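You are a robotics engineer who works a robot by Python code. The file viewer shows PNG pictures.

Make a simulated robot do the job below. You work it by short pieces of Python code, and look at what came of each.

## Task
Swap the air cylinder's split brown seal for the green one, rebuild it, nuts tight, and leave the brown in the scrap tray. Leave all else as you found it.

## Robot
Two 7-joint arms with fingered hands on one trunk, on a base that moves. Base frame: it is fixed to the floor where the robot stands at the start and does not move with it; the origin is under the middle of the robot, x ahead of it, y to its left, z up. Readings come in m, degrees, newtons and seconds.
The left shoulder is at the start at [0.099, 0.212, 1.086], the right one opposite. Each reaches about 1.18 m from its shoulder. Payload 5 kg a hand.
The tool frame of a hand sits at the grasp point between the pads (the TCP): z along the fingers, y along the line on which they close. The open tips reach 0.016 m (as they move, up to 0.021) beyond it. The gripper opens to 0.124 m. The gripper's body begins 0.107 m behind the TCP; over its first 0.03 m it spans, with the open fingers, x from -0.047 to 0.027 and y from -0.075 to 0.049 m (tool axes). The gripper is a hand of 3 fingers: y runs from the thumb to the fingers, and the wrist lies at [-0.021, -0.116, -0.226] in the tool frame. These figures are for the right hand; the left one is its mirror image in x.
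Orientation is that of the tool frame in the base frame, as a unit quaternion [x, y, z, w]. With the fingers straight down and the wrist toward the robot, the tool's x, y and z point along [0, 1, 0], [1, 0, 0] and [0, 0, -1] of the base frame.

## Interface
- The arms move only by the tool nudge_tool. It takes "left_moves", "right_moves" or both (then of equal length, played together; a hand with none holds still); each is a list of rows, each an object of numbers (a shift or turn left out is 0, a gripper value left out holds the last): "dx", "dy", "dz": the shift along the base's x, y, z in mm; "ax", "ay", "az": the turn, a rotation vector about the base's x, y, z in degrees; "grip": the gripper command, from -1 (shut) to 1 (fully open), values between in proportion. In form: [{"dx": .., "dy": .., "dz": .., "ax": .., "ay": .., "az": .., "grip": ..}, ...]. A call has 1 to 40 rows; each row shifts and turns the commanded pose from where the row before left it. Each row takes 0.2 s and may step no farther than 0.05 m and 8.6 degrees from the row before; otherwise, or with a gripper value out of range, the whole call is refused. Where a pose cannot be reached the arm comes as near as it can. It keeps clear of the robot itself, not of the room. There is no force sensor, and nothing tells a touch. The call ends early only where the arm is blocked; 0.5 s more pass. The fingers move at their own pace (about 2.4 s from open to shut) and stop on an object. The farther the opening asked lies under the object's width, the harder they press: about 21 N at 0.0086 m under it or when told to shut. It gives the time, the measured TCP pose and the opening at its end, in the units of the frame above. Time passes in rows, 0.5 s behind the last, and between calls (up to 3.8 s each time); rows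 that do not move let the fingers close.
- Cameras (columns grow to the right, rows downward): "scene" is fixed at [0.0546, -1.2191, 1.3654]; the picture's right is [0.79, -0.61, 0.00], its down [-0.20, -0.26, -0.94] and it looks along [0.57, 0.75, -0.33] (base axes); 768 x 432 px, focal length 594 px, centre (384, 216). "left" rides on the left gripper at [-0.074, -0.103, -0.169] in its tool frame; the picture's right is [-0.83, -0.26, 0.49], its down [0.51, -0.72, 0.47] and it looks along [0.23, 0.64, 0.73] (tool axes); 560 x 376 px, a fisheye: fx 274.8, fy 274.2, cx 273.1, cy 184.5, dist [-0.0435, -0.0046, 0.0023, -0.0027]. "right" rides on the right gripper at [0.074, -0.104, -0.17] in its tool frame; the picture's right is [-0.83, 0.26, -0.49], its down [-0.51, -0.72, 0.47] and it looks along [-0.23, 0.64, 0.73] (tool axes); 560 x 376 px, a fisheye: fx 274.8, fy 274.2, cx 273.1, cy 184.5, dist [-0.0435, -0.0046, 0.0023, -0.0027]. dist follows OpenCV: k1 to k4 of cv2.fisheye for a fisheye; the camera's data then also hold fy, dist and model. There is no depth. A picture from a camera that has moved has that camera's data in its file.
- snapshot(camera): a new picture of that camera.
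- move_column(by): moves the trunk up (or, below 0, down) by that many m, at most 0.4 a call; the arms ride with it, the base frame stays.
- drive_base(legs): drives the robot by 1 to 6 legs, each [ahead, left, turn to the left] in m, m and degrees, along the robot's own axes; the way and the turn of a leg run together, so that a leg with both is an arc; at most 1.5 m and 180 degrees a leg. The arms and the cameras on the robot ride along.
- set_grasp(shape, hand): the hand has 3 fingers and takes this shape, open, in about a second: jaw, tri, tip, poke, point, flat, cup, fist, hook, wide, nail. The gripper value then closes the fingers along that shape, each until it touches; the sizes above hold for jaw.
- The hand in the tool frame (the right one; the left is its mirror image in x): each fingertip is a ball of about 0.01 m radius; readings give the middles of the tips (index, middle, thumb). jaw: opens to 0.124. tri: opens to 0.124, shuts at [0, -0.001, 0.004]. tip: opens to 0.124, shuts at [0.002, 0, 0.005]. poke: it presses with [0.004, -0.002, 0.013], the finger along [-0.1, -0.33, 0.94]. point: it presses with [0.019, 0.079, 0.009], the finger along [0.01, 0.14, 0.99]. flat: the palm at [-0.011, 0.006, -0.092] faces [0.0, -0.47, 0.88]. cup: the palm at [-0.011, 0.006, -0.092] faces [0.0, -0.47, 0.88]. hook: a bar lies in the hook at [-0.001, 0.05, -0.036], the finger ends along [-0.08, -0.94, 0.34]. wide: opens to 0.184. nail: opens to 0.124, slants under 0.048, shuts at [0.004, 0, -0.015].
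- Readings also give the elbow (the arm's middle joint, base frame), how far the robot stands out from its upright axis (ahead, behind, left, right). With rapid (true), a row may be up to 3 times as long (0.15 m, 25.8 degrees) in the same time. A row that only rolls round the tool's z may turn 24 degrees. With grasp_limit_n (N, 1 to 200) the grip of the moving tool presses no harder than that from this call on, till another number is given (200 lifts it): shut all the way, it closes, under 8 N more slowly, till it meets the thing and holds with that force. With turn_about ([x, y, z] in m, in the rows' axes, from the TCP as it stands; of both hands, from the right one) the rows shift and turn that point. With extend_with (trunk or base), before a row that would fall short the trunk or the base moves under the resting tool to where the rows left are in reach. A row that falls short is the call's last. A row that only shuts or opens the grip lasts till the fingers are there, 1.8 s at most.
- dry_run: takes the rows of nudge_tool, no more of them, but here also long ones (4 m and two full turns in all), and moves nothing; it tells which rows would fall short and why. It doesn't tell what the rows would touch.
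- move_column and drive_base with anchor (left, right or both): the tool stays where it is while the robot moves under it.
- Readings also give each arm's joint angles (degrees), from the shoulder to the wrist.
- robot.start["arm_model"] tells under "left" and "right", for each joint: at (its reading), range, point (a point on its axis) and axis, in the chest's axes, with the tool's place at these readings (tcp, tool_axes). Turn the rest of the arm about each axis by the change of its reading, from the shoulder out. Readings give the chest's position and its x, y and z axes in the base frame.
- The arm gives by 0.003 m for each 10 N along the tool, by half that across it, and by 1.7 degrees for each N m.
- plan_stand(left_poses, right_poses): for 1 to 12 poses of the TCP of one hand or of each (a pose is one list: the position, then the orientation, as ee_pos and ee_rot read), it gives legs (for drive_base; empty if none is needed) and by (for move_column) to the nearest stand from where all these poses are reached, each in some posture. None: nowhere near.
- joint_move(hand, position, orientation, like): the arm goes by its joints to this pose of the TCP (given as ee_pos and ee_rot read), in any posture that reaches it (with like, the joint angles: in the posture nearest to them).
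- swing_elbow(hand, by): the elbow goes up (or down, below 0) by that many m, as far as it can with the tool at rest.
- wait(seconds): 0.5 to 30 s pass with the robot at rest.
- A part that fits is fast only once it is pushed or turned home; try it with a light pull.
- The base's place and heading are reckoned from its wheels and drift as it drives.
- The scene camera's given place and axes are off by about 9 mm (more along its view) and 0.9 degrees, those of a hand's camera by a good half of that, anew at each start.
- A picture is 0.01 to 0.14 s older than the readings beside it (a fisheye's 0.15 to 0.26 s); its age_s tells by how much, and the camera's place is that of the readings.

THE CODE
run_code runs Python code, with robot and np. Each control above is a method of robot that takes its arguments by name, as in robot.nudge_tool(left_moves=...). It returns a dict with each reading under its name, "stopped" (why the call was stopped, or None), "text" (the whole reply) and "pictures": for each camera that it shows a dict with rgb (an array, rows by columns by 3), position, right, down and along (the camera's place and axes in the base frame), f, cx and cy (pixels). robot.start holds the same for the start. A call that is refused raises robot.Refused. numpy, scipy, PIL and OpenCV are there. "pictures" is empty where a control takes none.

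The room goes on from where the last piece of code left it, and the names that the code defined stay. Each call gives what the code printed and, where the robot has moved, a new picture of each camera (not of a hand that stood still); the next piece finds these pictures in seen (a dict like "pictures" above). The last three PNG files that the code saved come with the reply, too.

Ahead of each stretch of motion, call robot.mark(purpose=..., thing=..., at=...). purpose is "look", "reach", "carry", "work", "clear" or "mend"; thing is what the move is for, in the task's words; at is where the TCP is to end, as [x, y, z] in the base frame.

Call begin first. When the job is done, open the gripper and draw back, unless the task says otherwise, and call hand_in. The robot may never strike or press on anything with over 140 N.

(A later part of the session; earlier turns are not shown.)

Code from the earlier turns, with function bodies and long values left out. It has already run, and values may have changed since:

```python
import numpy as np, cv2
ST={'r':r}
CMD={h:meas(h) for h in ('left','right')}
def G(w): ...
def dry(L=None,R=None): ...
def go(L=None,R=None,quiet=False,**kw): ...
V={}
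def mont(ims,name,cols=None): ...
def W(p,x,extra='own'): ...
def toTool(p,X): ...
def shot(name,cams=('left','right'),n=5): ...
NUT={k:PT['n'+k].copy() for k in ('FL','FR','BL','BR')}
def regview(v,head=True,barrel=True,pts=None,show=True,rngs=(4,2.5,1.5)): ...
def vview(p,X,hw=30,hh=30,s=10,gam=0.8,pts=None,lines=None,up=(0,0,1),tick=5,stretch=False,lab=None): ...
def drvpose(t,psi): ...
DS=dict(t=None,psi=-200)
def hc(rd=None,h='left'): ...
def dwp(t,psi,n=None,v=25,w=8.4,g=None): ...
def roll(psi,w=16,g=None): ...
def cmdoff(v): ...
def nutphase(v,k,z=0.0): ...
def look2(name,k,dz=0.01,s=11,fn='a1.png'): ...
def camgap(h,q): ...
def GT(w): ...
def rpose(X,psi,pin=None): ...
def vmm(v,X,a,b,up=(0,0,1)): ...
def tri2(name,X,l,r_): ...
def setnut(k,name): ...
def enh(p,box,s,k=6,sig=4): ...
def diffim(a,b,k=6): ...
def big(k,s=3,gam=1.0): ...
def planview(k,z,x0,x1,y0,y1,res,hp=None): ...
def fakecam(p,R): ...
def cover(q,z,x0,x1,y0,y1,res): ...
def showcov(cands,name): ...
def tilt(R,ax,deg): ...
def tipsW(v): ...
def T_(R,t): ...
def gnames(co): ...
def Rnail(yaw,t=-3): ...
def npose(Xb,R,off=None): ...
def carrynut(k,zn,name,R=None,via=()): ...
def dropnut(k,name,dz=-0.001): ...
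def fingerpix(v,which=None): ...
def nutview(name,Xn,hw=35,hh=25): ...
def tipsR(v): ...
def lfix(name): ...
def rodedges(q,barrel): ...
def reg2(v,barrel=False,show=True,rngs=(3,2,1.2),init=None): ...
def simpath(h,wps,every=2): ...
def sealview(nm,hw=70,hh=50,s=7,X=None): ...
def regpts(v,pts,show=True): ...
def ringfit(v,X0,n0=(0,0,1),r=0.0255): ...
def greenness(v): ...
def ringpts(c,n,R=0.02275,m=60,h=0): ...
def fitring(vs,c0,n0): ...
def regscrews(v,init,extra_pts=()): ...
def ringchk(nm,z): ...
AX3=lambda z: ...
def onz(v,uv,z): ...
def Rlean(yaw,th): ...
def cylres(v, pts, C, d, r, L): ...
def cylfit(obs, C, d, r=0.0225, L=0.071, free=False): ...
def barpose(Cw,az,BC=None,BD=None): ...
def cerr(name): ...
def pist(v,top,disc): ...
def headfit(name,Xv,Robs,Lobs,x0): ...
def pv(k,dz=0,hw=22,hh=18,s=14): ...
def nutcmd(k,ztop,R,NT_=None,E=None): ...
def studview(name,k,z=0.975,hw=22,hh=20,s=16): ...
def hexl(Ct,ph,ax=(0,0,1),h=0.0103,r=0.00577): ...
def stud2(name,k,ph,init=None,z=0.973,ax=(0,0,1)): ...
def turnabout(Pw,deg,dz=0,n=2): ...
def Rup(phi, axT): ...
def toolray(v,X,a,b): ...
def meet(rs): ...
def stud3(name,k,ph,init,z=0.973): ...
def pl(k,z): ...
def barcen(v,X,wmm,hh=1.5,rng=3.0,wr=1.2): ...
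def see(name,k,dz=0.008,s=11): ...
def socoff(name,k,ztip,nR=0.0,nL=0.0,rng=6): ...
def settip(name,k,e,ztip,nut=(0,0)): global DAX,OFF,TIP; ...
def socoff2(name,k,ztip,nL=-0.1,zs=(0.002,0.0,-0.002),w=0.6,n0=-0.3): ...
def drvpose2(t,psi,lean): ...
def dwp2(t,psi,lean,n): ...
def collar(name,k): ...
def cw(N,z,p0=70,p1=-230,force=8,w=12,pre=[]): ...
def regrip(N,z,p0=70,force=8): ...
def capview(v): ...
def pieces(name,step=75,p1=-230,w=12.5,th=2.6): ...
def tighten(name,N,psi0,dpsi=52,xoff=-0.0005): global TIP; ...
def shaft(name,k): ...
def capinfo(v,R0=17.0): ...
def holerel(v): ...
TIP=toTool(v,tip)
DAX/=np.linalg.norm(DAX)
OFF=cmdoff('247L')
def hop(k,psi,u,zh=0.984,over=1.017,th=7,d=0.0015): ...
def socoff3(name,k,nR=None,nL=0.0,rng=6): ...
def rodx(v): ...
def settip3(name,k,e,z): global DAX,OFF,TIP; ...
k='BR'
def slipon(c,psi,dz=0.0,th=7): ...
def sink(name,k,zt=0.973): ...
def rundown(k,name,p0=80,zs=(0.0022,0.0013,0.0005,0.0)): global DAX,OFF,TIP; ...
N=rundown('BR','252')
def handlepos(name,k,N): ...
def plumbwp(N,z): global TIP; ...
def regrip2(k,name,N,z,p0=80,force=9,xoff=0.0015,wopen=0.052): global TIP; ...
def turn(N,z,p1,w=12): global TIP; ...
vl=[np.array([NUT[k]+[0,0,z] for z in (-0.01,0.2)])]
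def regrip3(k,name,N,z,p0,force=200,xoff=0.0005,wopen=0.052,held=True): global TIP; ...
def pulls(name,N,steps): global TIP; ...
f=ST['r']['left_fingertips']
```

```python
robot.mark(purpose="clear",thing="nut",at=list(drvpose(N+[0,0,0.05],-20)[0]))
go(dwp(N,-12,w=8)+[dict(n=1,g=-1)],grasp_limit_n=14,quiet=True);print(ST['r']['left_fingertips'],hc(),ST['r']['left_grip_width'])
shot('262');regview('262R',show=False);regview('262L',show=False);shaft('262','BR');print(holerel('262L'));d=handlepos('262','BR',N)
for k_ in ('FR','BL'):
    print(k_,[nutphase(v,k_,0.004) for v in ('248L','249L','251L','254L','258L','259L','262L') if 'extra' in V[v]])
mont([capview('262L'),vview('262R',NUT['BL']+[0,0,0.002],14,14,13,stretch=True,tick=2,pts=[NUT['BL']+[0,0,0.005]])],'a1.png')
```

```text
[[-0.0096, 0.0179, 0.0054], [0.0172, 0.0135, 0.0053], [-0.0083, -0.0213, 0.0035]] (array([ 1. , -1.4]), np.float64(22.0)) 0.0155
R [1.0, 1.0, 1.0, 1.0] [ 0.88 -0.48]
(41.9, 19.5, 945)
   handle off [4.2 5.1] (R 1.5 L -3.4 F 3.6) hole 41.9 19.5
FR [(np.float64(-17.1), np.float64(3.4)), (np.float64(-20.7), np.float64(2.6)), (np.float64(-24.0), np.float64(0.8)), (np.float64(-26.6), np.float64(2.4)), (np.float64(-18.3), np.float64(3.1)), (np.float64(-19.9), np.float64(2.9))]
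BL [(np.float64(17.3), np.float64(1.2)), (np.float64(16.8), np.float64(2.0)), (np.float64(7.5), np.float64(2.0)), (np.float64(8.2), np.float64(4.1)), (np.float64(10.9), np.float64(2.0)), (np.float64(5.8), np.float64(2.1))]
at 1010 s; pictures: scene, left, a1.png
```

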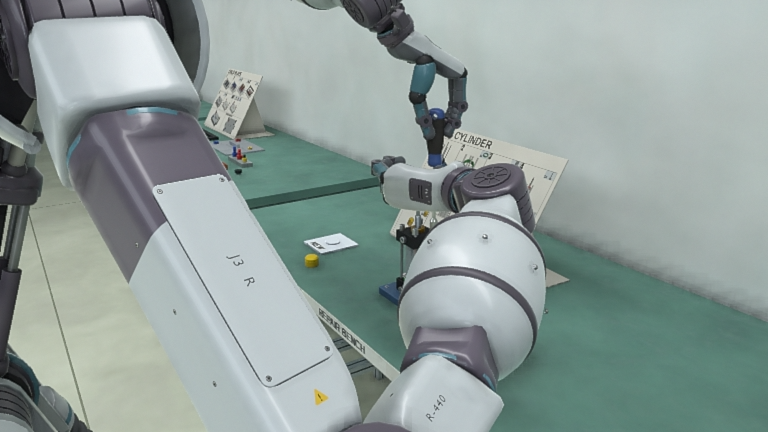

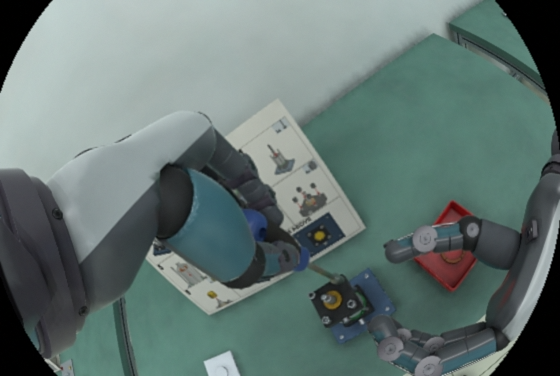

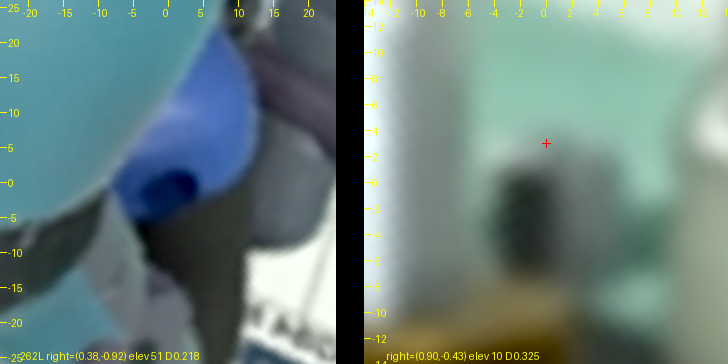

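```python
def fresh(k,name,N,force=14,xoff=0.001):
    global TIP
    TIP=np.array([xoff,0,0.194])
    go([dict(n=1,g=G(0.042))]+dwp(N,DS['psi'],n=1),quiet=True)
    shot(name,n=3);regview(name+'R',show=False);regview(name+'L',show=False);d=handlepos(name,k,N)
    mv=dwp(N+d,DS['psi'],n=1) if np.linalg.norm(d)>0.003 else []
    go(mv+[dict(n=1,g=-1)],grasp_limit_n=force,quiet=True);print('grip',ST['r']['left_grip_width'],hc(),ST['r']['left_fingertips'])
    shot(name+'b',n=3);regview(name+'bR',show=False);regview(name+'bL',show=False);d=handlepos(name+'b',k,N)
    return d
d=fresh('BR','263',N);mont([capview('263L'),capview('263bL')],'a1.png')
```

```text
handle off [1.4 0.6] (R 1.2 L -0.2 F -0.4) hole 42.3 19.7
grip 0.025 (array([-3.3, -2.4]), np.float64(25.8)) [[-0.0086, 0.0229, 0.0047], [0.0154, 0.0154, 0.0045], [0.0003, -0.028, 0.0047]]
   handle off [1.8 1.3] (R 1.2 L -0.7 F 0.6) hole 41.5 18.9
at 1013 s; pictures: scene, left, a1.png
```

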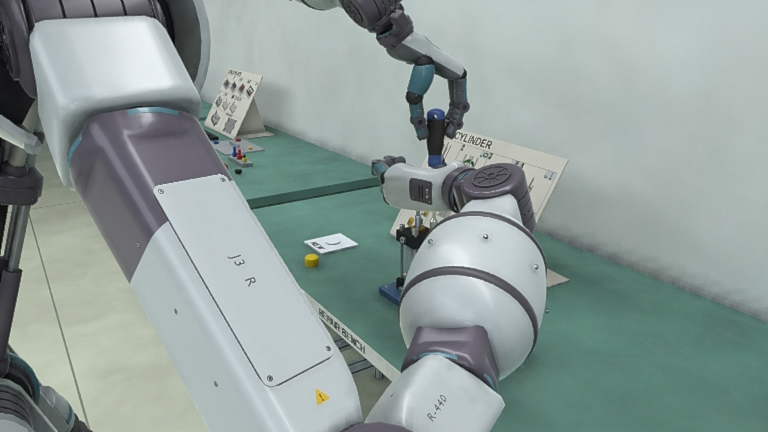

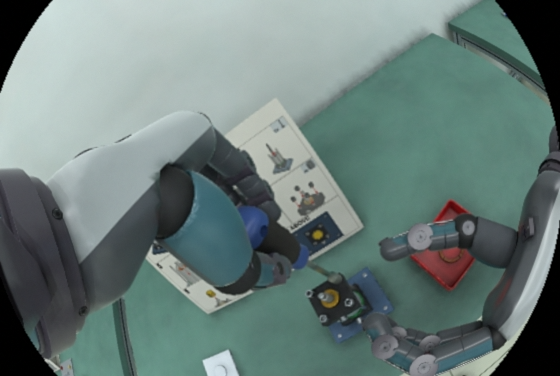

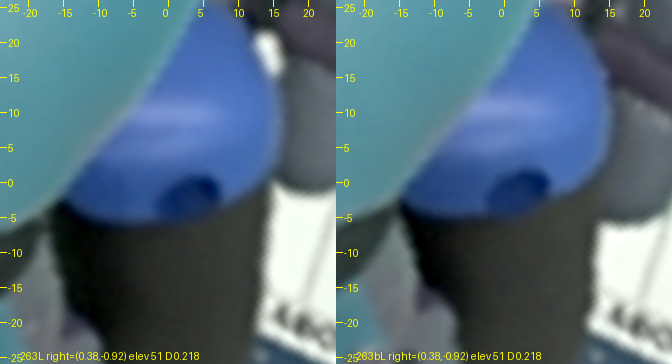

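```python
def takeoff(name,N,d):
    global TIP,DAX,OFF,GH
    v=V[name+'L'];tip=np.r_[N[:2],0.9612];g_=N+d+[0,0,0.19];GH=toTool(v,g_);TIP=toTool(v,tip);DAX=GH-TIP;DAX/=np.linalg.norm(DAX);OFF=cmdoff(name+'L')
    DS['lean']=np.degrees((g_-tip)[:2]/0.19);DS['t']=tip.copy();print(TIP,DAX,OFF,DS['lean'])
def settip3(name,k,e,z):
    global TIP,DAX,OFF
    v=V[name+'L'];tip=np.r_[NUT[k][:2]+e,z];g_=W(v,GH)
    TIP=toTool(v,tip);DAX=GH-TIP;DAX/=np.linalg.norm(DAX);OFF=cmdoff(name+'L');DS['t']=tip.copy();DS['lean']=np.degrees(np.arctan((g_-tip)[:2]/(g_-tip)[2]))
    print('TIP',TIP,'DAX',DAX,'OFF',OFF,'lean',DS['lean'])
takeoff('263b',N,d)
k='BL';c=NUT[k][:2];U=np.array([1.0,0.0]);wL=hop(k,-44,U,over=1.008,zh=0.983)
t_=dry(L=wL)
if 'every row' in t_:
    robot.mark(purpose="reach",thing="nut",at=list(wL[-2]['p']))
    go(L=wL);see('264',k,dz=0.014);e,z=socoff3('264',k);print(rodx('264R'),holerel('264L'))
```

```text
[ 0.0004 -0.0015  0.1926] [ 0.0108  0.0111 -0.9999] [ 0.0007 -0.     -0.0004] [0.5473 0.3899]
11 rows: every row is in reach
left fingertips at the last pose, as now bent (base frame): [[0.804, -0.415, 1.168], [0.816, -0.392, 1.167], [0.773, -0.373, 1.172]]
t 1016.1 stopped: None chest [0.1721, -0.3729, 1.3386]
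left [ 0.7937 -0.3929  1.1751] err mm [-0.2 -0.1  0.3] deg [-0.08  0.06  0.97] w 0.0239 q [129.1, 37.3, -108.6, 111.5, 90.5, -49.2, 35.0]
right [ 0.6831 -0.4879  1.1027] err mm [ 1.1 -2.9  2.7] deg [0.13 0.32 0.18] w 0.0447 q [18.7, 50.2, -11.2, 125.1, 128.3, -49.9, -158.6]
tip by left pose [ 1.6 -1.  12.9] z err 0.3 (array([-1.6, -1.3]), np.float64(23.9)) [0.0001, -0.0251, 0.0026]
nut in R [(0.8, 10.0), (0.8, 10.0), (0.7, 10.0)]
R [2.2, 2.05, 2.0, 2.0] L [-0.05, 0.3, 0.6]
socket - nut (mm) [ 2.74 -1.52] along u 2.74 across -1.52 z over nut top 8.0
1.95 (10.4, 21.3, 825)
at 1016 s; pictures: scene, left, a1.png
```

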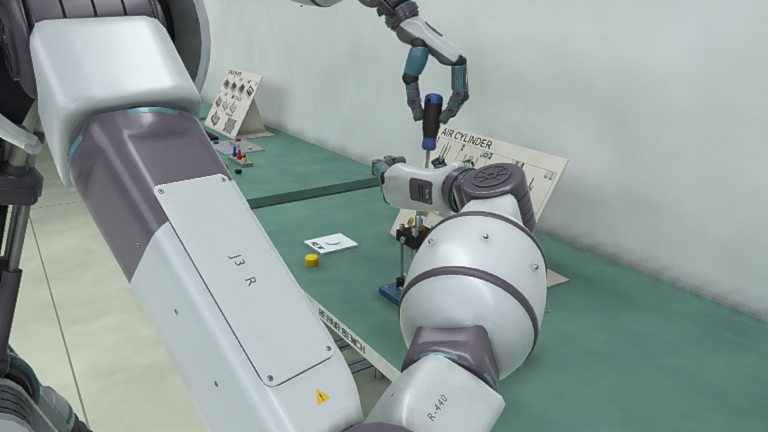

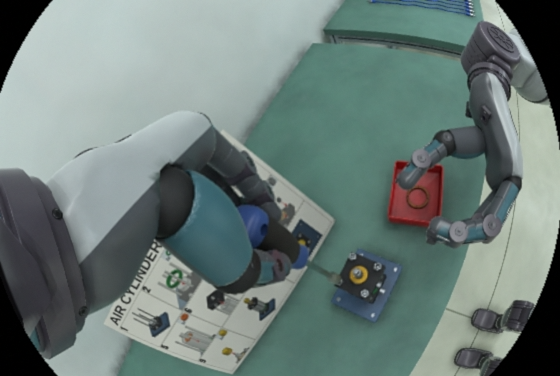

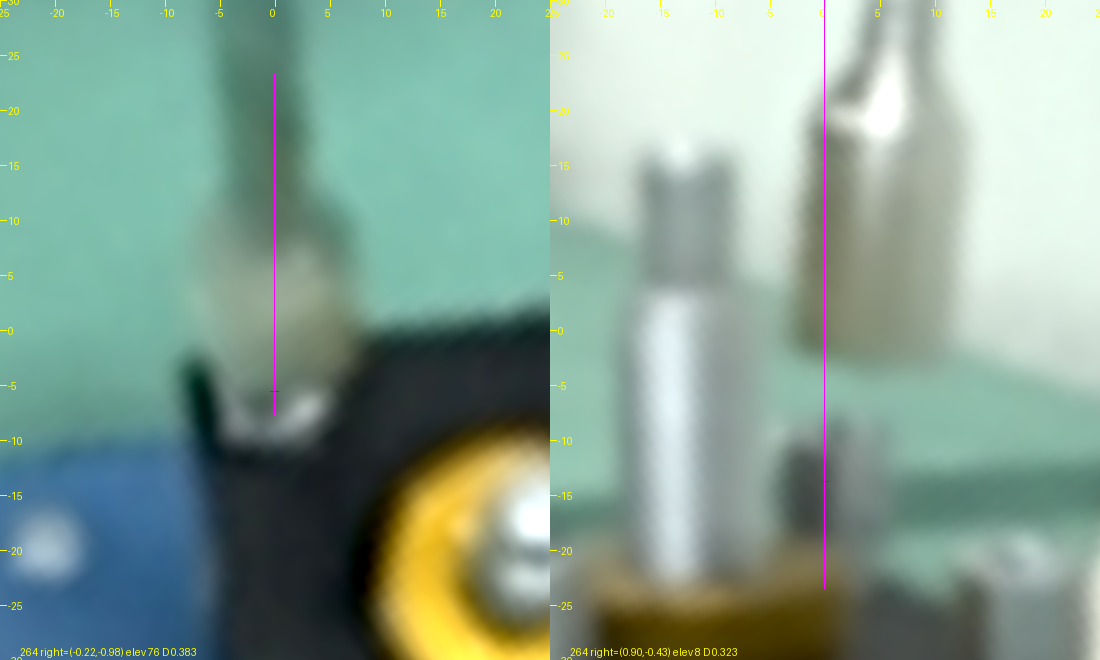

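```python
print(DS,k,U,e,z)
settip3('264',k,e,z-0.0005)
go(dwp2(np.r_[c+U*0.002,0.979],-44,U*7,1)+dwp2(np.r_[c+U*0.002,0.9765],-44,U*7,1)+[dict(n=1)],quiet=True)
see('265',k);e,z=socoff3('265',k);print(rodx('265R'))
```

```text
{'t': array([ 0.7734, -0.3914,  0.983 ]), 'psi': -44, 'lean': array([7., 0.])} BL [1. 0.] [ 0.0027 -0.0015] 0.9840115355874799
TIP [ 0.0008 -0.0003  0.193 ] DAX [ 0.0088  0.0047 -1.    ] OFF [ 0.0009 -0.0004  0.0006] lean [6.6628 0.3416]
tip by left pose [ 1.5 -0.5  4.5] z err -1.4 (array([-1.6, -1.3]), np.float64(23.9)) [0.0001, -0.0251, 0.0026]
nut in R [(1.2, 10.0), (1.4, 10.0), (1.45, 10.1)]
R [0.65, 0.4, 0.5, 0.4] L [-0.8, -0.8, -0.1]
socket - nut (mm) [0.91 0.43] along u 0.91 across 0.43 z over nut top -0.3
2.7
at 1017 s; pictures: scene, left, a1.png
```

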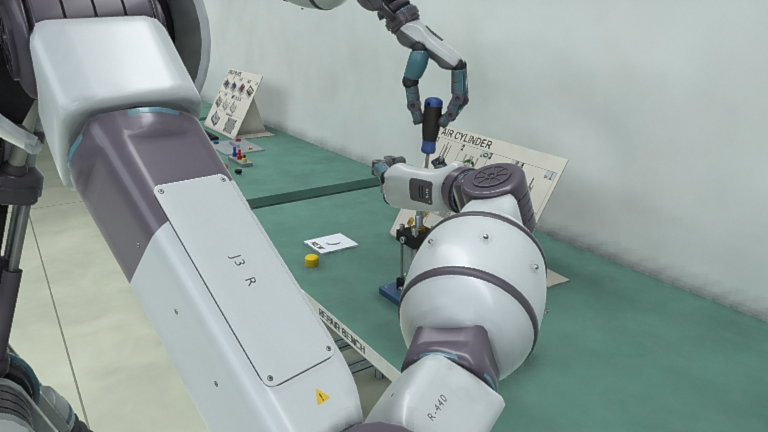

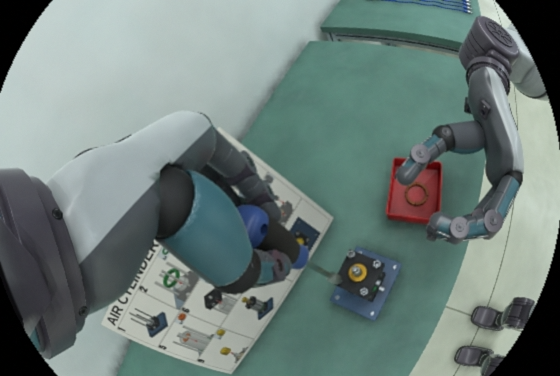

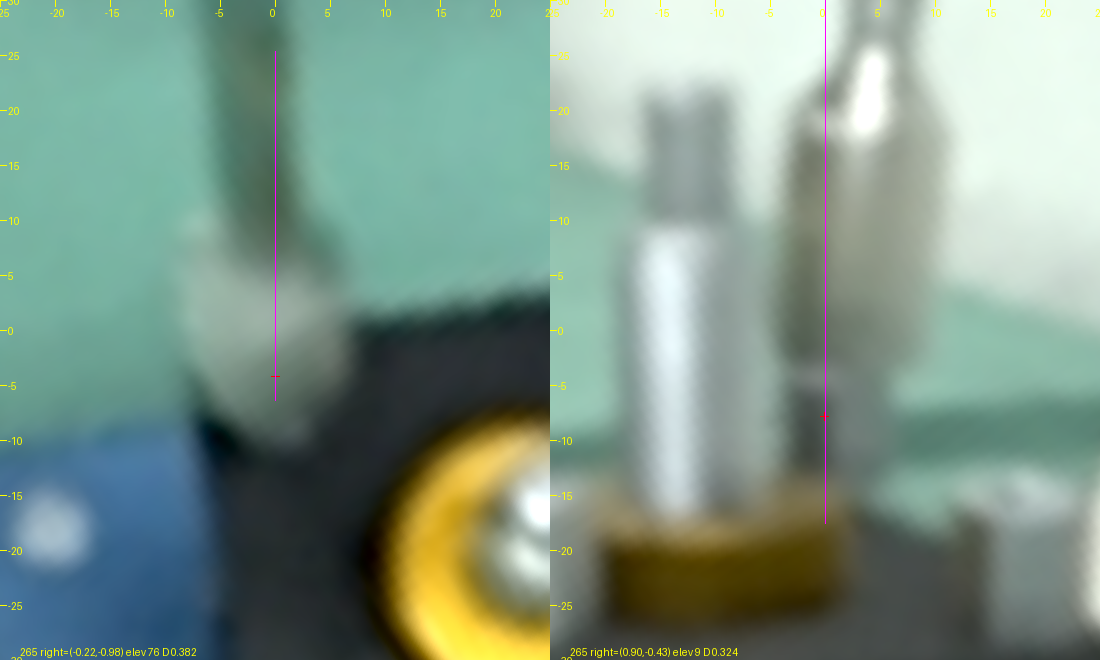

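```python
robot.mark(purpose="work",thing="nut",at=list(drvpose2(np.r_[c,0.966],-44,[0,0])[0]))
go(slipon(c+[0.0005,-0.0003],-44,dz=0.0005),quiet=True)
see('266',k);e,z=socoff3('266',k,nR=rodx('266R')-1.2)
```

```text
tip by left pose [-2.4 -0.8  4.7] z err 1.0 (array([-2.4, -1.5]), np.float64(23.8)) [0.0001, -0.0251, 0.0026]
R [3.4, 3.4, 3.3, 3.2] L [-1.7, -1.5, -1.0]
socket - nut (mm) [0.29 0.  ] along u 0.29 across 0.0 z over nut top -0.2
at 1019 s; pictures: scene, left, a1.png
```

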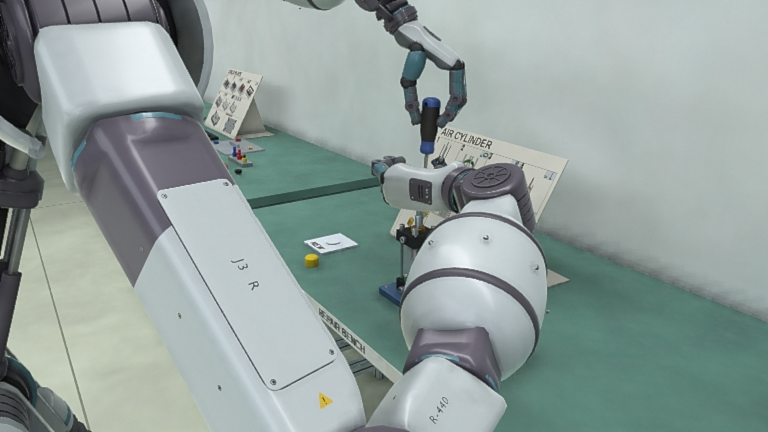

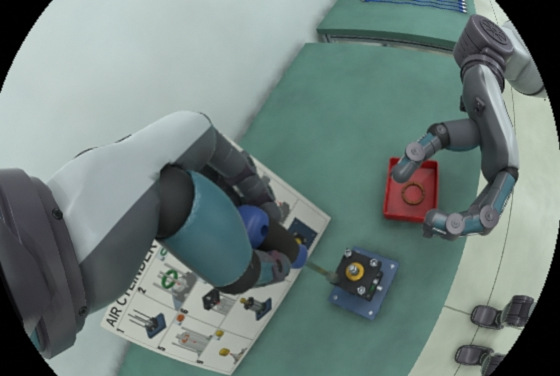

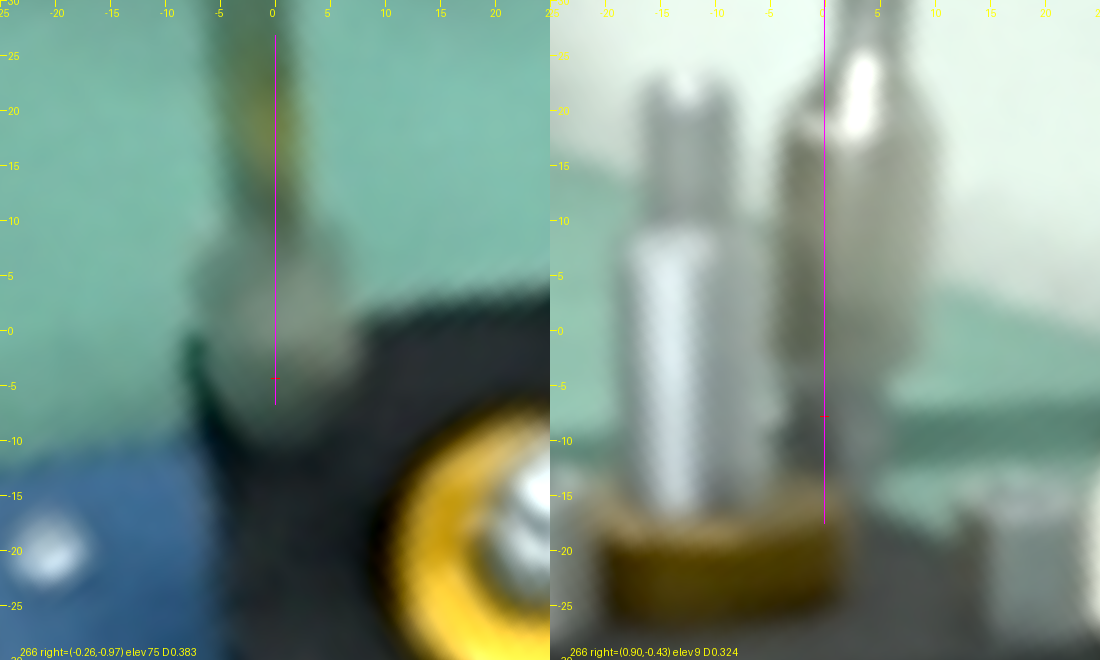

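```python
cc=c+[0.0005,-0.0003]
go(dwp2(np.r_[cc-U*0.003,0.973],-39,U*5.5,2)+dwp2(np.r_[cc-U*0.003,0.9718],-50,U*4,2)+[dict(n=1)],quiet=True)
see('267',k);e,z=socoff3('267',k,nR=rodx('267R')-1.2)
```

```text
tip by left pose [-2.1 -0.4  0.7] z err -0.4 (array([-1.1, -0.9]), np.float64(24.2)) [0.0001, -0.0251, 0.0026]
R [3.4, 3.3, 3.2, 3.2] L [-2.0, -1.9, -1.0]
socket - nut (mm) [0.87 0.68] along u 0.87 across 0.68 z over nut top -4.2
at 1021 s; pictures: scene, left, a1.png
```

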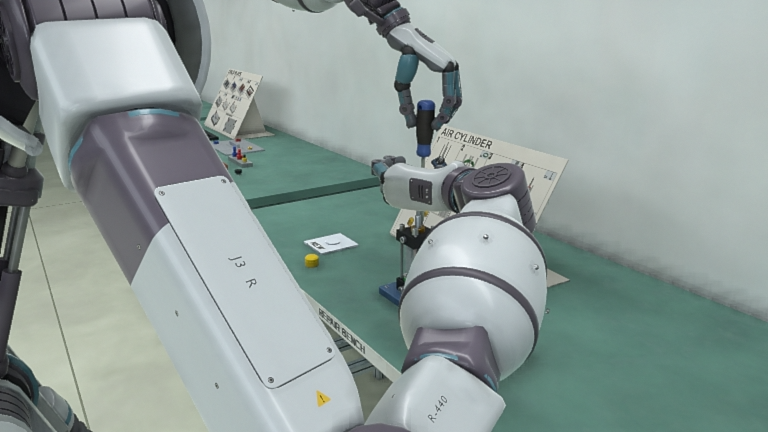

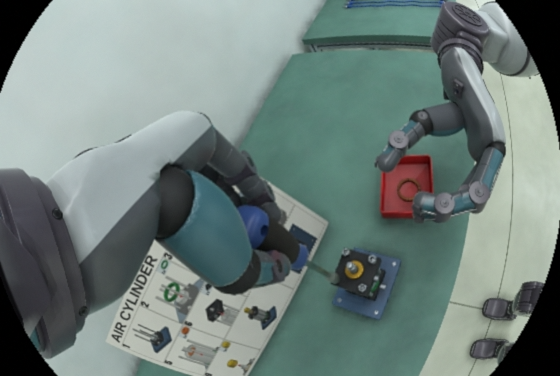

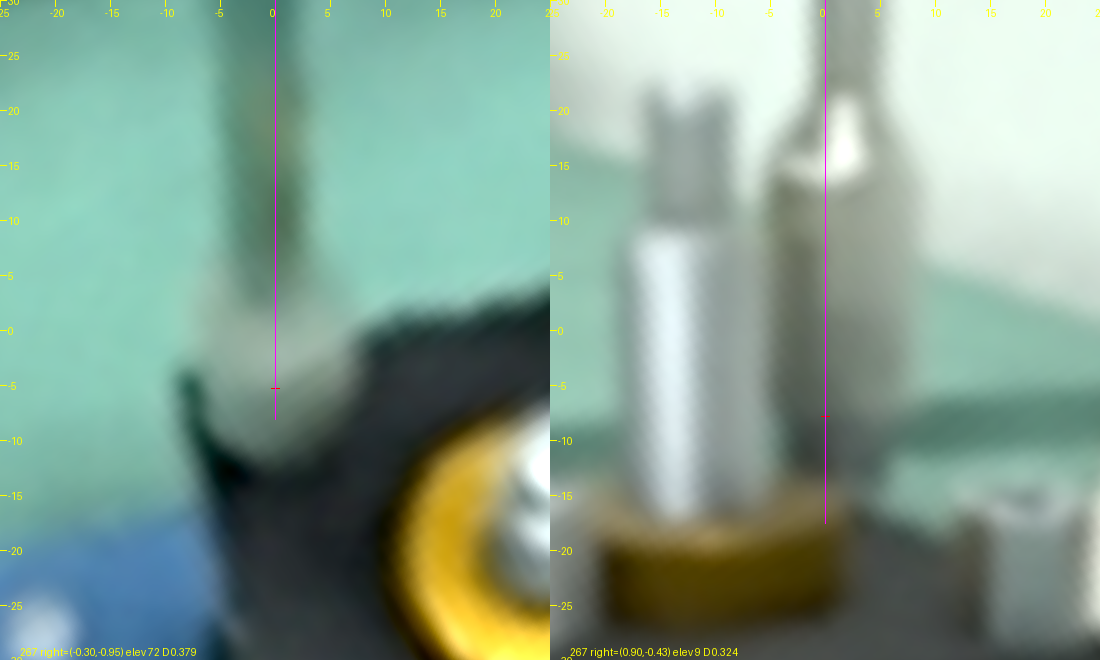

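```python
wL=sink('267',k,0.9718);wL+=dwp(np.r_[c,0.9652],-230,w=8.4)
t_=dry(L=wL)
def runstrokes(k,name,zs):
    global TIP,DAX,OFF
    N=np.r_[NUT[k][:2],0.961];ok=True
    for i,z in enumerate(zs):
        ok=regrip3(k,name+'_%d'%i,N,z,80,force=12,xoff=0.0)
        if ok: ok=turn(N,z,-230)
        if not ok: print('BREAK');break
    return ok
if 'every row' in t_:
    go(L=wL);print(hc(),ST['r']['left_fingertips']);see('268',k);print(collar('268',k),holerel('268L'))
    TIP=np.array([hc()[0][0]/1000,hc()[0][1]/1000,0.194]);DAX=np.array([0,0,-1.]);OFF=np.array([0.0002,0.0,0.0005]);DS['lean']=np.zeros(2);N=np.r_[NUT[k][:2],0.961]
    cl=np.mean(collar('268',k))
    if not ST['r']['stopped'] and -2<cl<3.5: print(runstrokes(k,'269',(0.0022,0.0013,0.0005)))
```

```text
TIP [0.0026 0.0008 0.1929] DAX [-0.0007 -0.001  -1.    ] OFF [ 0.0011 -0.0002  0.0007] lean [ 3.2952 -0.0128]
27 rows: every row is in reach
left fingertips at the last pose, as now bent (base frame): [[0.765, -0.368, 1.151], [0.75, -0.388, 1.151], [0.789, -0.409, 1.153]]
t 1026.5 stopped: None chest [0.1745, -0.3723, 1.3357]
left [ 0.773  -0.3907  1.1555] err mm [-0.1 -0.5 -1.8] deg [-0.06  0.28  0.75] w 0.0238 q [125.4, 11.9, -108.6, 86.2, 122.3, -112.0, -158.7]
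right [ 0.6834 -0.4879  1.1024] err mm [ 1.4 -2.9  2.4] deg [0.03 0.36 0.23] w 0.0447 q [19.2, 50.4, -10.9, 125.6, 128.4, -49.7, -158.2]
(array([-1.3, -1.5]), np.float64(23.7)) [[-0.0088, 0.021, 0.0053], [0.0149, 0.0158, 0.0041], [0.0001, -0.0251, 0.0026]]
tip by left pose [-2.   0.4 -8.5] z err -1.8 (array([-1.3, -1.5]), np.float64(23.7)) [0.0001, -0.0251, 0.0026]
[np.float64(-1.5), np.float64(-1.9)] (3.9, 18.9, 1474)
   handle off [-0.4 -2.1] (R 0.5 L -1.3 F -1.2) hole None None
   collar [np.float64(-1.7), np.float64(-2.0)]
grip 0.0262 (array([ 3.4, -2.4]), np.float64(25.6)) [[-0.0088, 0.0201, 0.0051], [0.016, 0.0199, 0.005], [-0.0001, -0.0277, 0.0044]]
  end -230 0.0233 (array([ 3.9, -1.8]), np.float64(24.8)) tip shifts [[0.6, -0.2], [0.0, 0.0], [0.2, 1.4]]
   handle off [-0.3 -1.6] (R 0.3 L -0.9 F -1.8) hole None None
   collar [np.float64(-2.6), np.float64(-2.9)]
grip 0.0221 (array([ 3.8, -1.6]), np.float64(24.2)) [[-0.0081, 0.0195, 0.0059], [0.016, 0.0193, 0.0051], [-0.0001, -0.0255, 0.0046]]
  end -230 0.0203 (array([ 3.5, -1. ]), np.float64(23.5)) tip shifts [[0.0, 0.0], [-0.3, -0.2], [-0.6, 1.4]]
   handle off [-0.  -1.8] (R 1.0 L -0.9 F 0.5) hole -67.5 -2.3
   collar [np.float64(-3.9), np.float64(-4.1)]
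grip 0.0253 (array([-1.4,  0.5]), np.float64(24.8)) [[-0.0093, 0.024, 0.005], [0.0154, 0.0187, 0.0049], [-0.0001, -0.0242, 0.0027]]
  end -230 0.0225 (array([0. , 1.2]), np.float64(23.3)) tip shifts [[-0.1, -1.4], [1.0, -0.8], [-0.3, 2.1]]
True
at 1067 s; pictures: scene, left, a1.png
```

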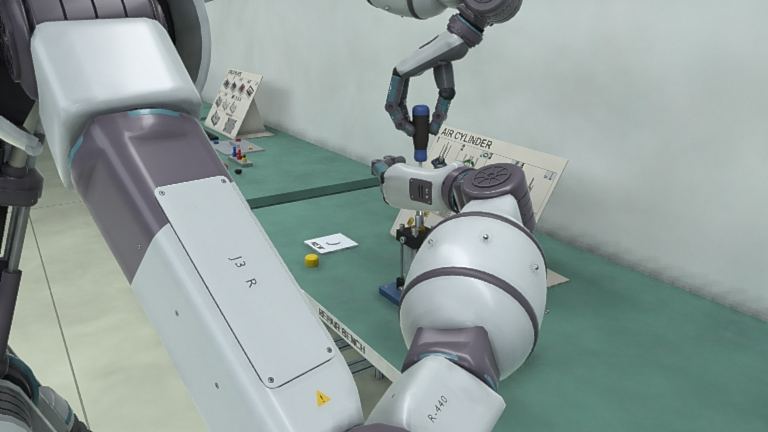

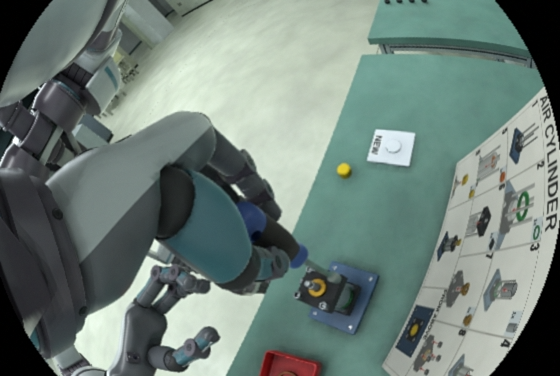

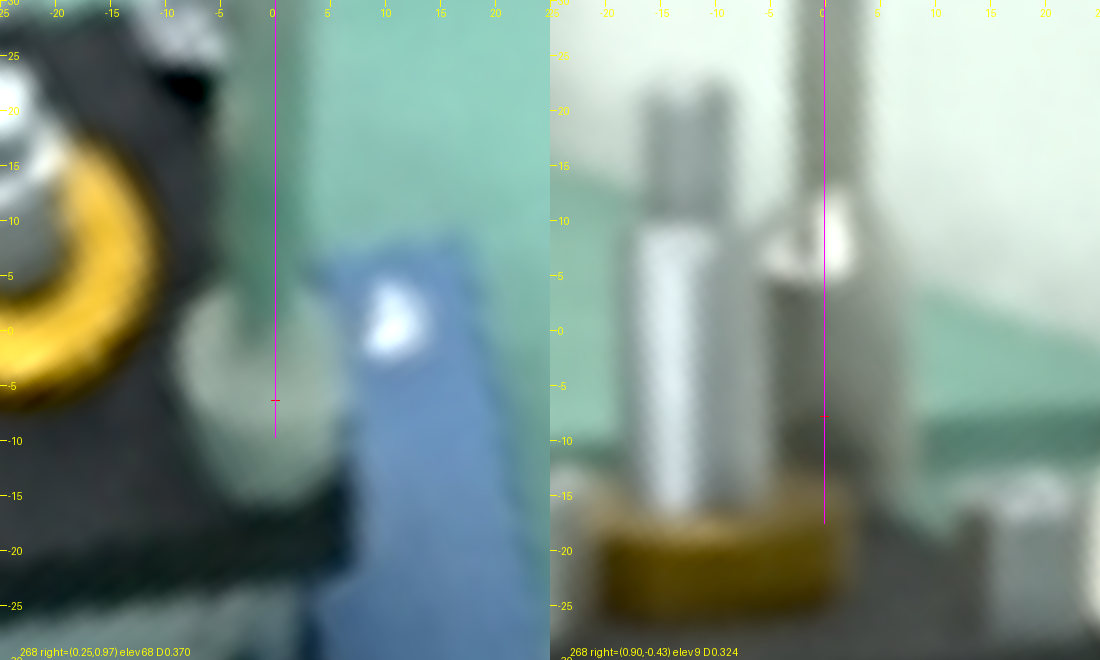

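```python
def hardturn(name,N,steps,w=12):
    """full grip, in pieces; stops at the first drag"""
    global TIP
    f0=np.array(ST['r']['left_fingertips']);h=hc()[0]/1000;ims=[];snug=False
    TIP=np.array([0,0,0.194]);pre=dwp(N,DS['psi'],n=1)
    if np.linalg.norm(pre[0]['p']-CMD['left'][0])<0.002: pre=[]
    for i,s in enumerate(steps):
        go(pre+roll(DS['psi']-s,w),quiet=True);pre=[];f=np.array(ST['r']['left_fingertips'])
        v=name+'_%d'%i;shot(v,cams=('left',),n=2);ims.append(capview(v+'L'))
        print('psi',DS['psi'],'shifts',np.round((f-f0)[:,:2]*1000,1).tolist(),'hc',hc()[0],'w',ST['r']['left_grip_width'],'hole',holerel(v+'L'),'defl',np.round((np.array(ST['r']['left_ee_pos'])-CMD['left'][0])*1000,1))
        if (f-f0)[2,0]<-0.0032 or not -4.5<hc()[0][0]<7.5 or ST['r']['left_grip_width']<0.016 or ST['r']['stopped']: snug=True;break
    mont(ims,'a1.png');return snug
if regrip3(k,'270',N,0.0,80,xoff=0.0): print(hardturn('271',N,[180,65,65]))
```

```text
handle off [ 0.1 -1. ] (R 0.4 L -0.3 F -1.4) hole -15.2 49.7
   collar [np.float64(-4.6), np.float64(-4.7)]
grip 0.0247 (array([0.8, 1.1]), np.float64(24.0)) [[-0.0094, 0.0229, 0.0046], [0.0139, 0.0213, 0.0048], [0.0002, -0.0229, 0.004]]
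psi -100 shifts [[1.8, -1.1], [2.1, -1.5], [0.0, 0.0]] hc [2.5 0.5] w 0.0236 hole (-17.5, 47.4, 297) defl [ 0.1  0.6 -0.8]
psi -165 shifts [[0.2, -0.9], [1.8, 0.2], [2.2, 0.0]] hc [2.8 1.2] w 0.024 hole (-85.5, 44.5, 331) defl [ 0.1  0.7 -0.4]
psi -230 shifts [[0.2, -0.9], [1.2, -1.1], [-1.0, -0.5]] hc [1.4 0.5] w 0.0233 hole (35.1, 50.1, 392) defl [-1.3  0.2 -1.1]
False
at 1082 s; pictures: scene, a1.png
```

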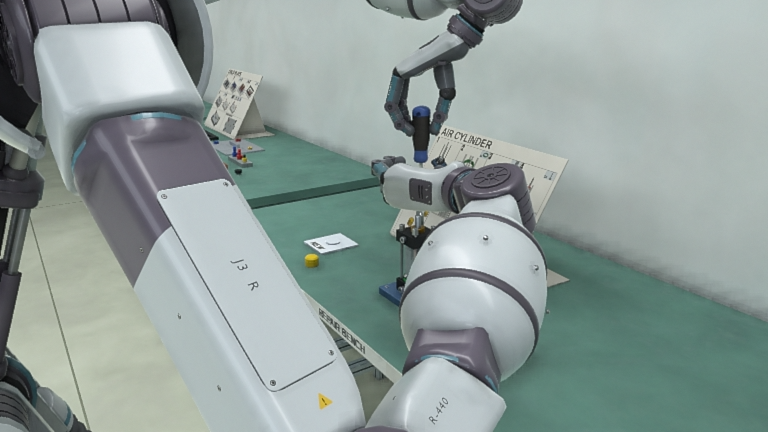

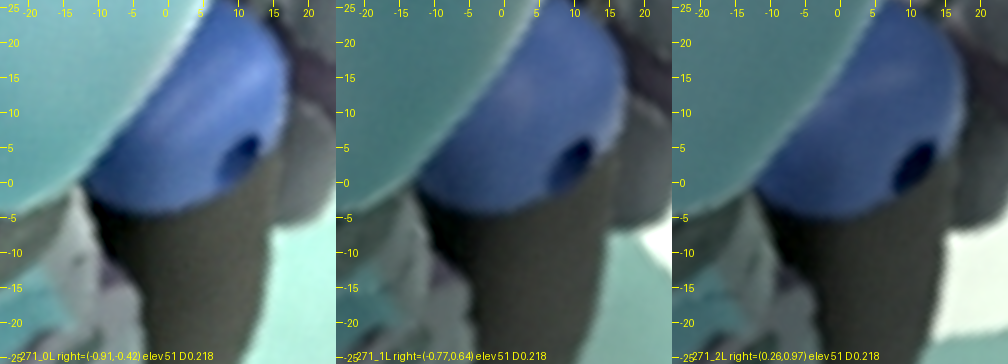

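```python
if regrip3(k,'272',N,0.0,92,xoff=0.0): print(hardturn('273',N,[70,60,60,48,40,40]))
```

```text
handle off [-2.  -5.2] (R 1.0 L -5.0 F 3.0) hole None None
   collar [np.float64(-3.4), np.float64(-3.9)]
grip 0.0261 (array([-2.2, -2.3]), np.float64(26.5)) [[-0.0078, 0.0236, 0.0054], [0.0162, 0.0168, 0.004], [0.0002, -0.0287, 0.0045]]
psi 22 shifts [[0.2, -2.1], [-0.2, -0.8], [-0.7, 3.7]] hc [-0.4 -1.2] w 0.0227 hole (None, None, None) defl [ 0.8  1.  -2.5]
psi -38 shifts [[0.2, -2.1], [-0.8, -0.9], [-3.3, 3.6]] hc [-1.  -1.4] w 0.0212 hole (None, None, None) defl [ 0.5  1.3 -2.3]
True
at 1094 s; pictures: scene, left, a1.png
```

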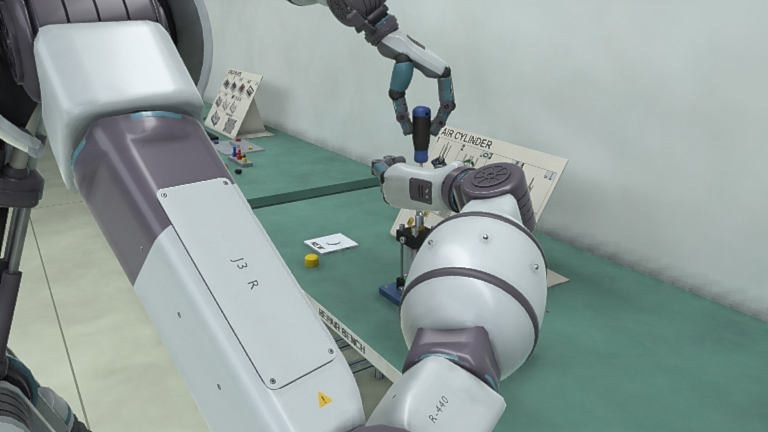

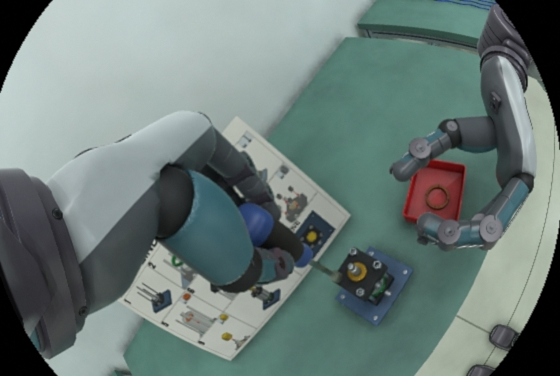

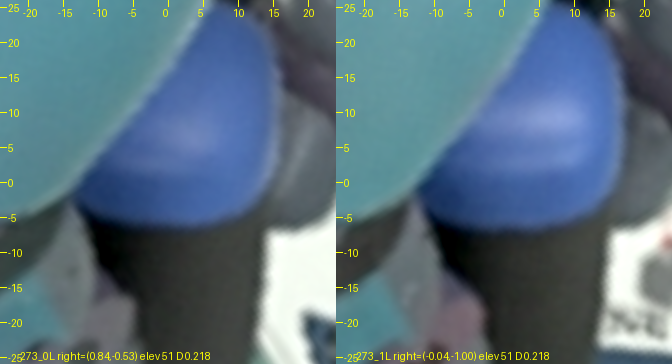

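```python
pulls('274',N,[30,24,24,18,18])
```

```text
psi -68 tips [[-8.9, 22.1], [15.6, 15.6], [-4.1, -24.0]] hc [-1.8 -0.5] w 0.021 hole (None, None, None) defl [ 0.1  0.6 -0.7]
psi -92 tips [[-9.5, 20.5], [16.4, 16.0], [-1.7, -23.7]] hc [ 0.2 -0.6] w 0.0211 hole (None, None, None) defl [ 0.5  0.4 -1.1]
psi -116 tips [[-9.5, 20.5], [16.1, 13.9], [-6.0, -22.3]] hc [-1.2 -0.4] w 0.0209 hole (None, None, None) defl [ 1.5  0.2 -1.1]
psi -134 tips [[-7.7, 20.3], [15.1, 8.5], [8.1, -18.3]] hc [-4.2 -0.8] w 0.0154 hole (-2.6, -84.1, 164) defl [-1.  -2.1 -1.5]
at 1099 s; pictures: scene, left, a1.png
```

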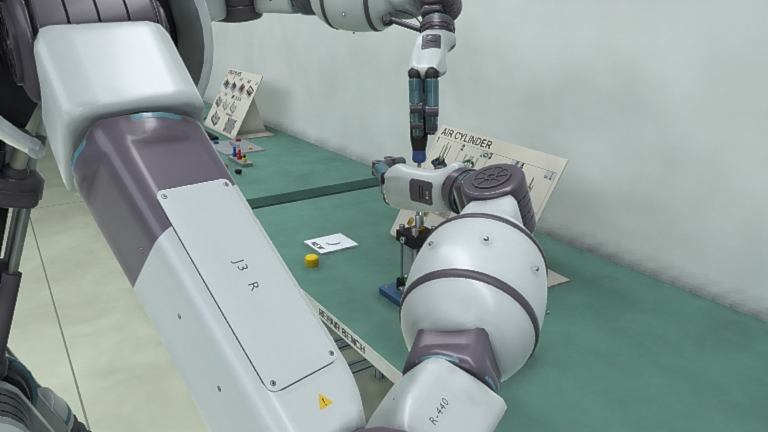

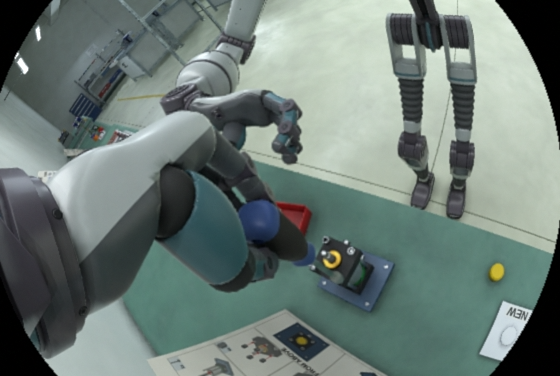

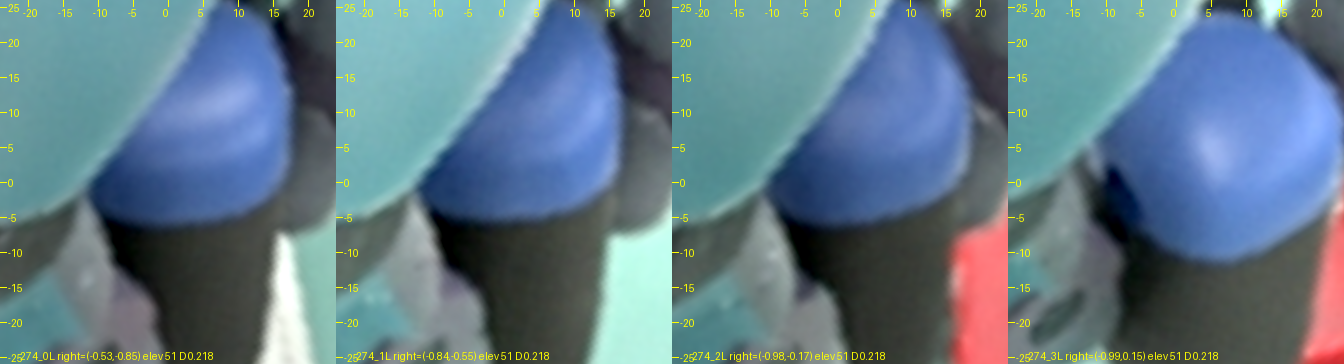

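```python
TIP=np.array([hc()[0][0]/1000,hc()[0][1]/1000,0.194])
if regrip3(k,'275',N,0.0,5,xoff=0.001): pulls('276',N,[36,22])
```

```text
handle off [1.4 1.6] (R 0.9 L -0.6 F 0.8) hole 34.8 -5.5
   collar [np.float64(-3.2), np.float64(-3.5)]
grip 0.0257 (array([-2.3,  0.3]), np.float64(23.8)) [[-0.008, 0.0234, 0.004], [0.0152, 0.0164, 0.0052], [-0.0002, -0.0234, 0.0027]]
psi -31 tips [[-7.8, 24.2], [15.9, 14.9], [-4.9, -21.9]] hc [-3.1  1.4] w 0.022 hole (12.0, 6.8, 1471) defl [-0.5 -0.9 -1.9]
psi -53 tips [[-9.0, 24.5], [15.5, 13.0], [-7.1, -22.6]] hc [-5.   1.1] w 0.0216 hole (-3.7, 12.9, 1140) defl [-1.1 -0.5 -1.2]
at 1108 s; pictures: scene, left, a1.png
```

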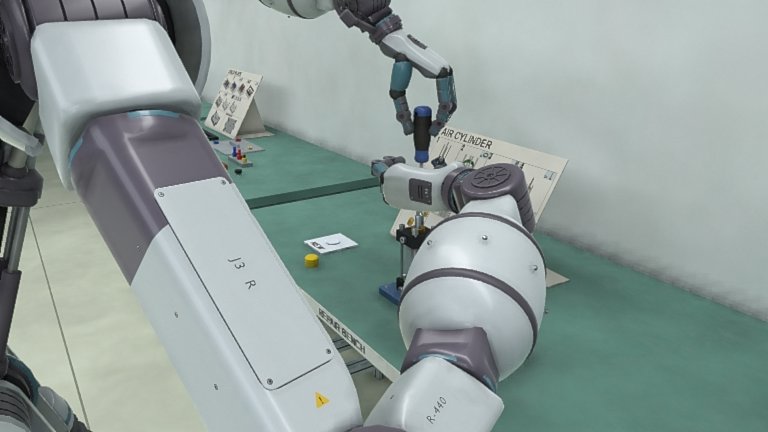

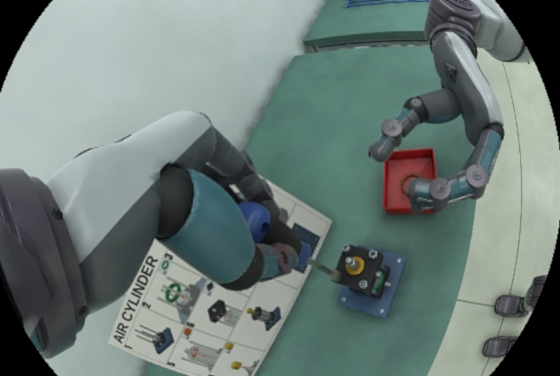

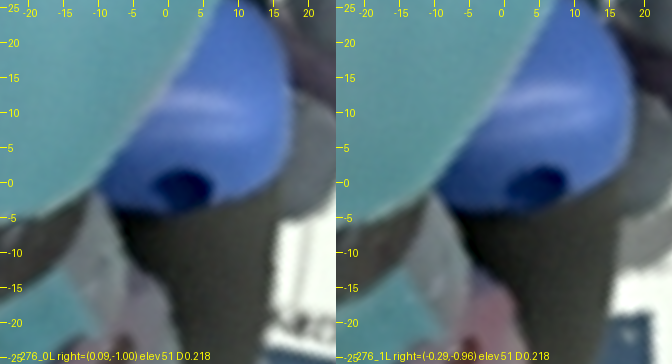

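```python
TIP=np.array([hc()[0][0]/1000,hc()[0][1]/1000,0.194])
if regrip3(k,'277',N,0.0,-18,xoff=0.004): pulls('278',N,[36,20,18,14])
```

```text
handle off [1.6 0.8] (R 1.0 L -0.3 F 2.4) hole 1.2 -16.0
   collar [np.float64(-4.1), np.float64(-4.4)]
grip 0.0219 (array([ 4.4, -1.3]), np.float64(23.1)) [[-0.0089, 0.0175, 0.0044], [0.016, 0.0186, 0.0054], [-0.0007, -0.0238, 0.003]]
psi -54 tips [[-8.4, 16.6], [15.7, 16.1], [-8.0, -19.8]] hc [ 3.3 -1.5] w 0.018 hole (-7.6, 10.6, 1467) defl [ 0.2 -1.  -1.9]
psi -74 tips [[-8.5, 18.0], [17.2, 13.9], [-14.4, -17.8]] hc [ 1.5 -2. ] w 0.0164 hole (-9.1, 28.0, 559) defl [ 0.9 -0.5 -3. ]
at 1116 s; pictures: scene, left, a1.png
```

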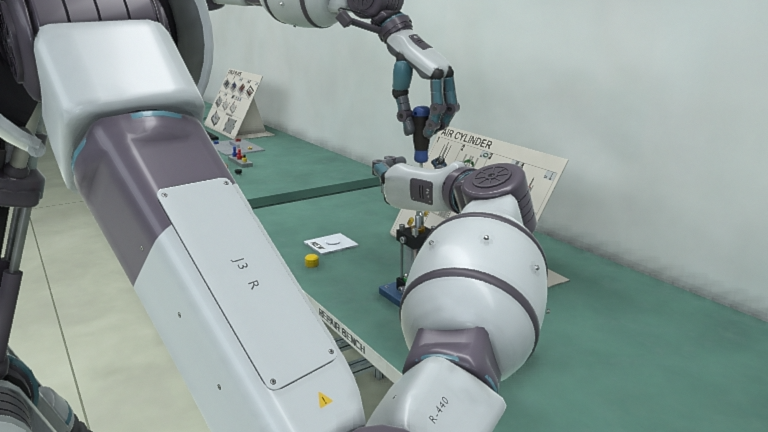

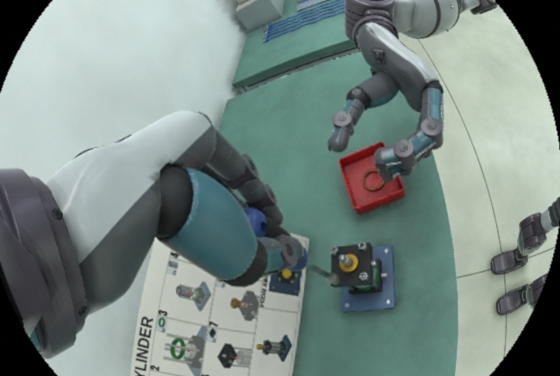

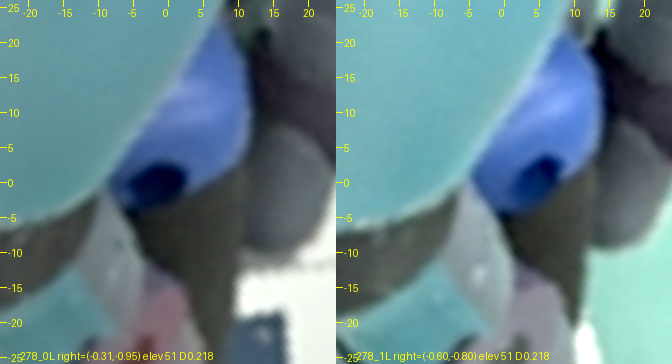

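```python
go(dwp(N,-84,w=5.1),quiet=True);f=ST['r']['left_fingertips']
shot('279',cams=('left',),n=3);print(np.round(np.array(f)[:,:2]*1000,1).tolist(),hc(),ST['r']['left_grip_width'],holerel('279L'))
mont([capview(v) for v in ('277L','278_0L','278_1L','279L')],'a1.png')
```

```text
[[-7.7, 18.8], [15.9, 12.9], [-16.7, -16.5]] (array([-0.3, -1.9]), np.float64(21.9)) 0.0161 (-6.7, 40.8, 393)
at 1117 s; pictures: scene, left, a1.png
```

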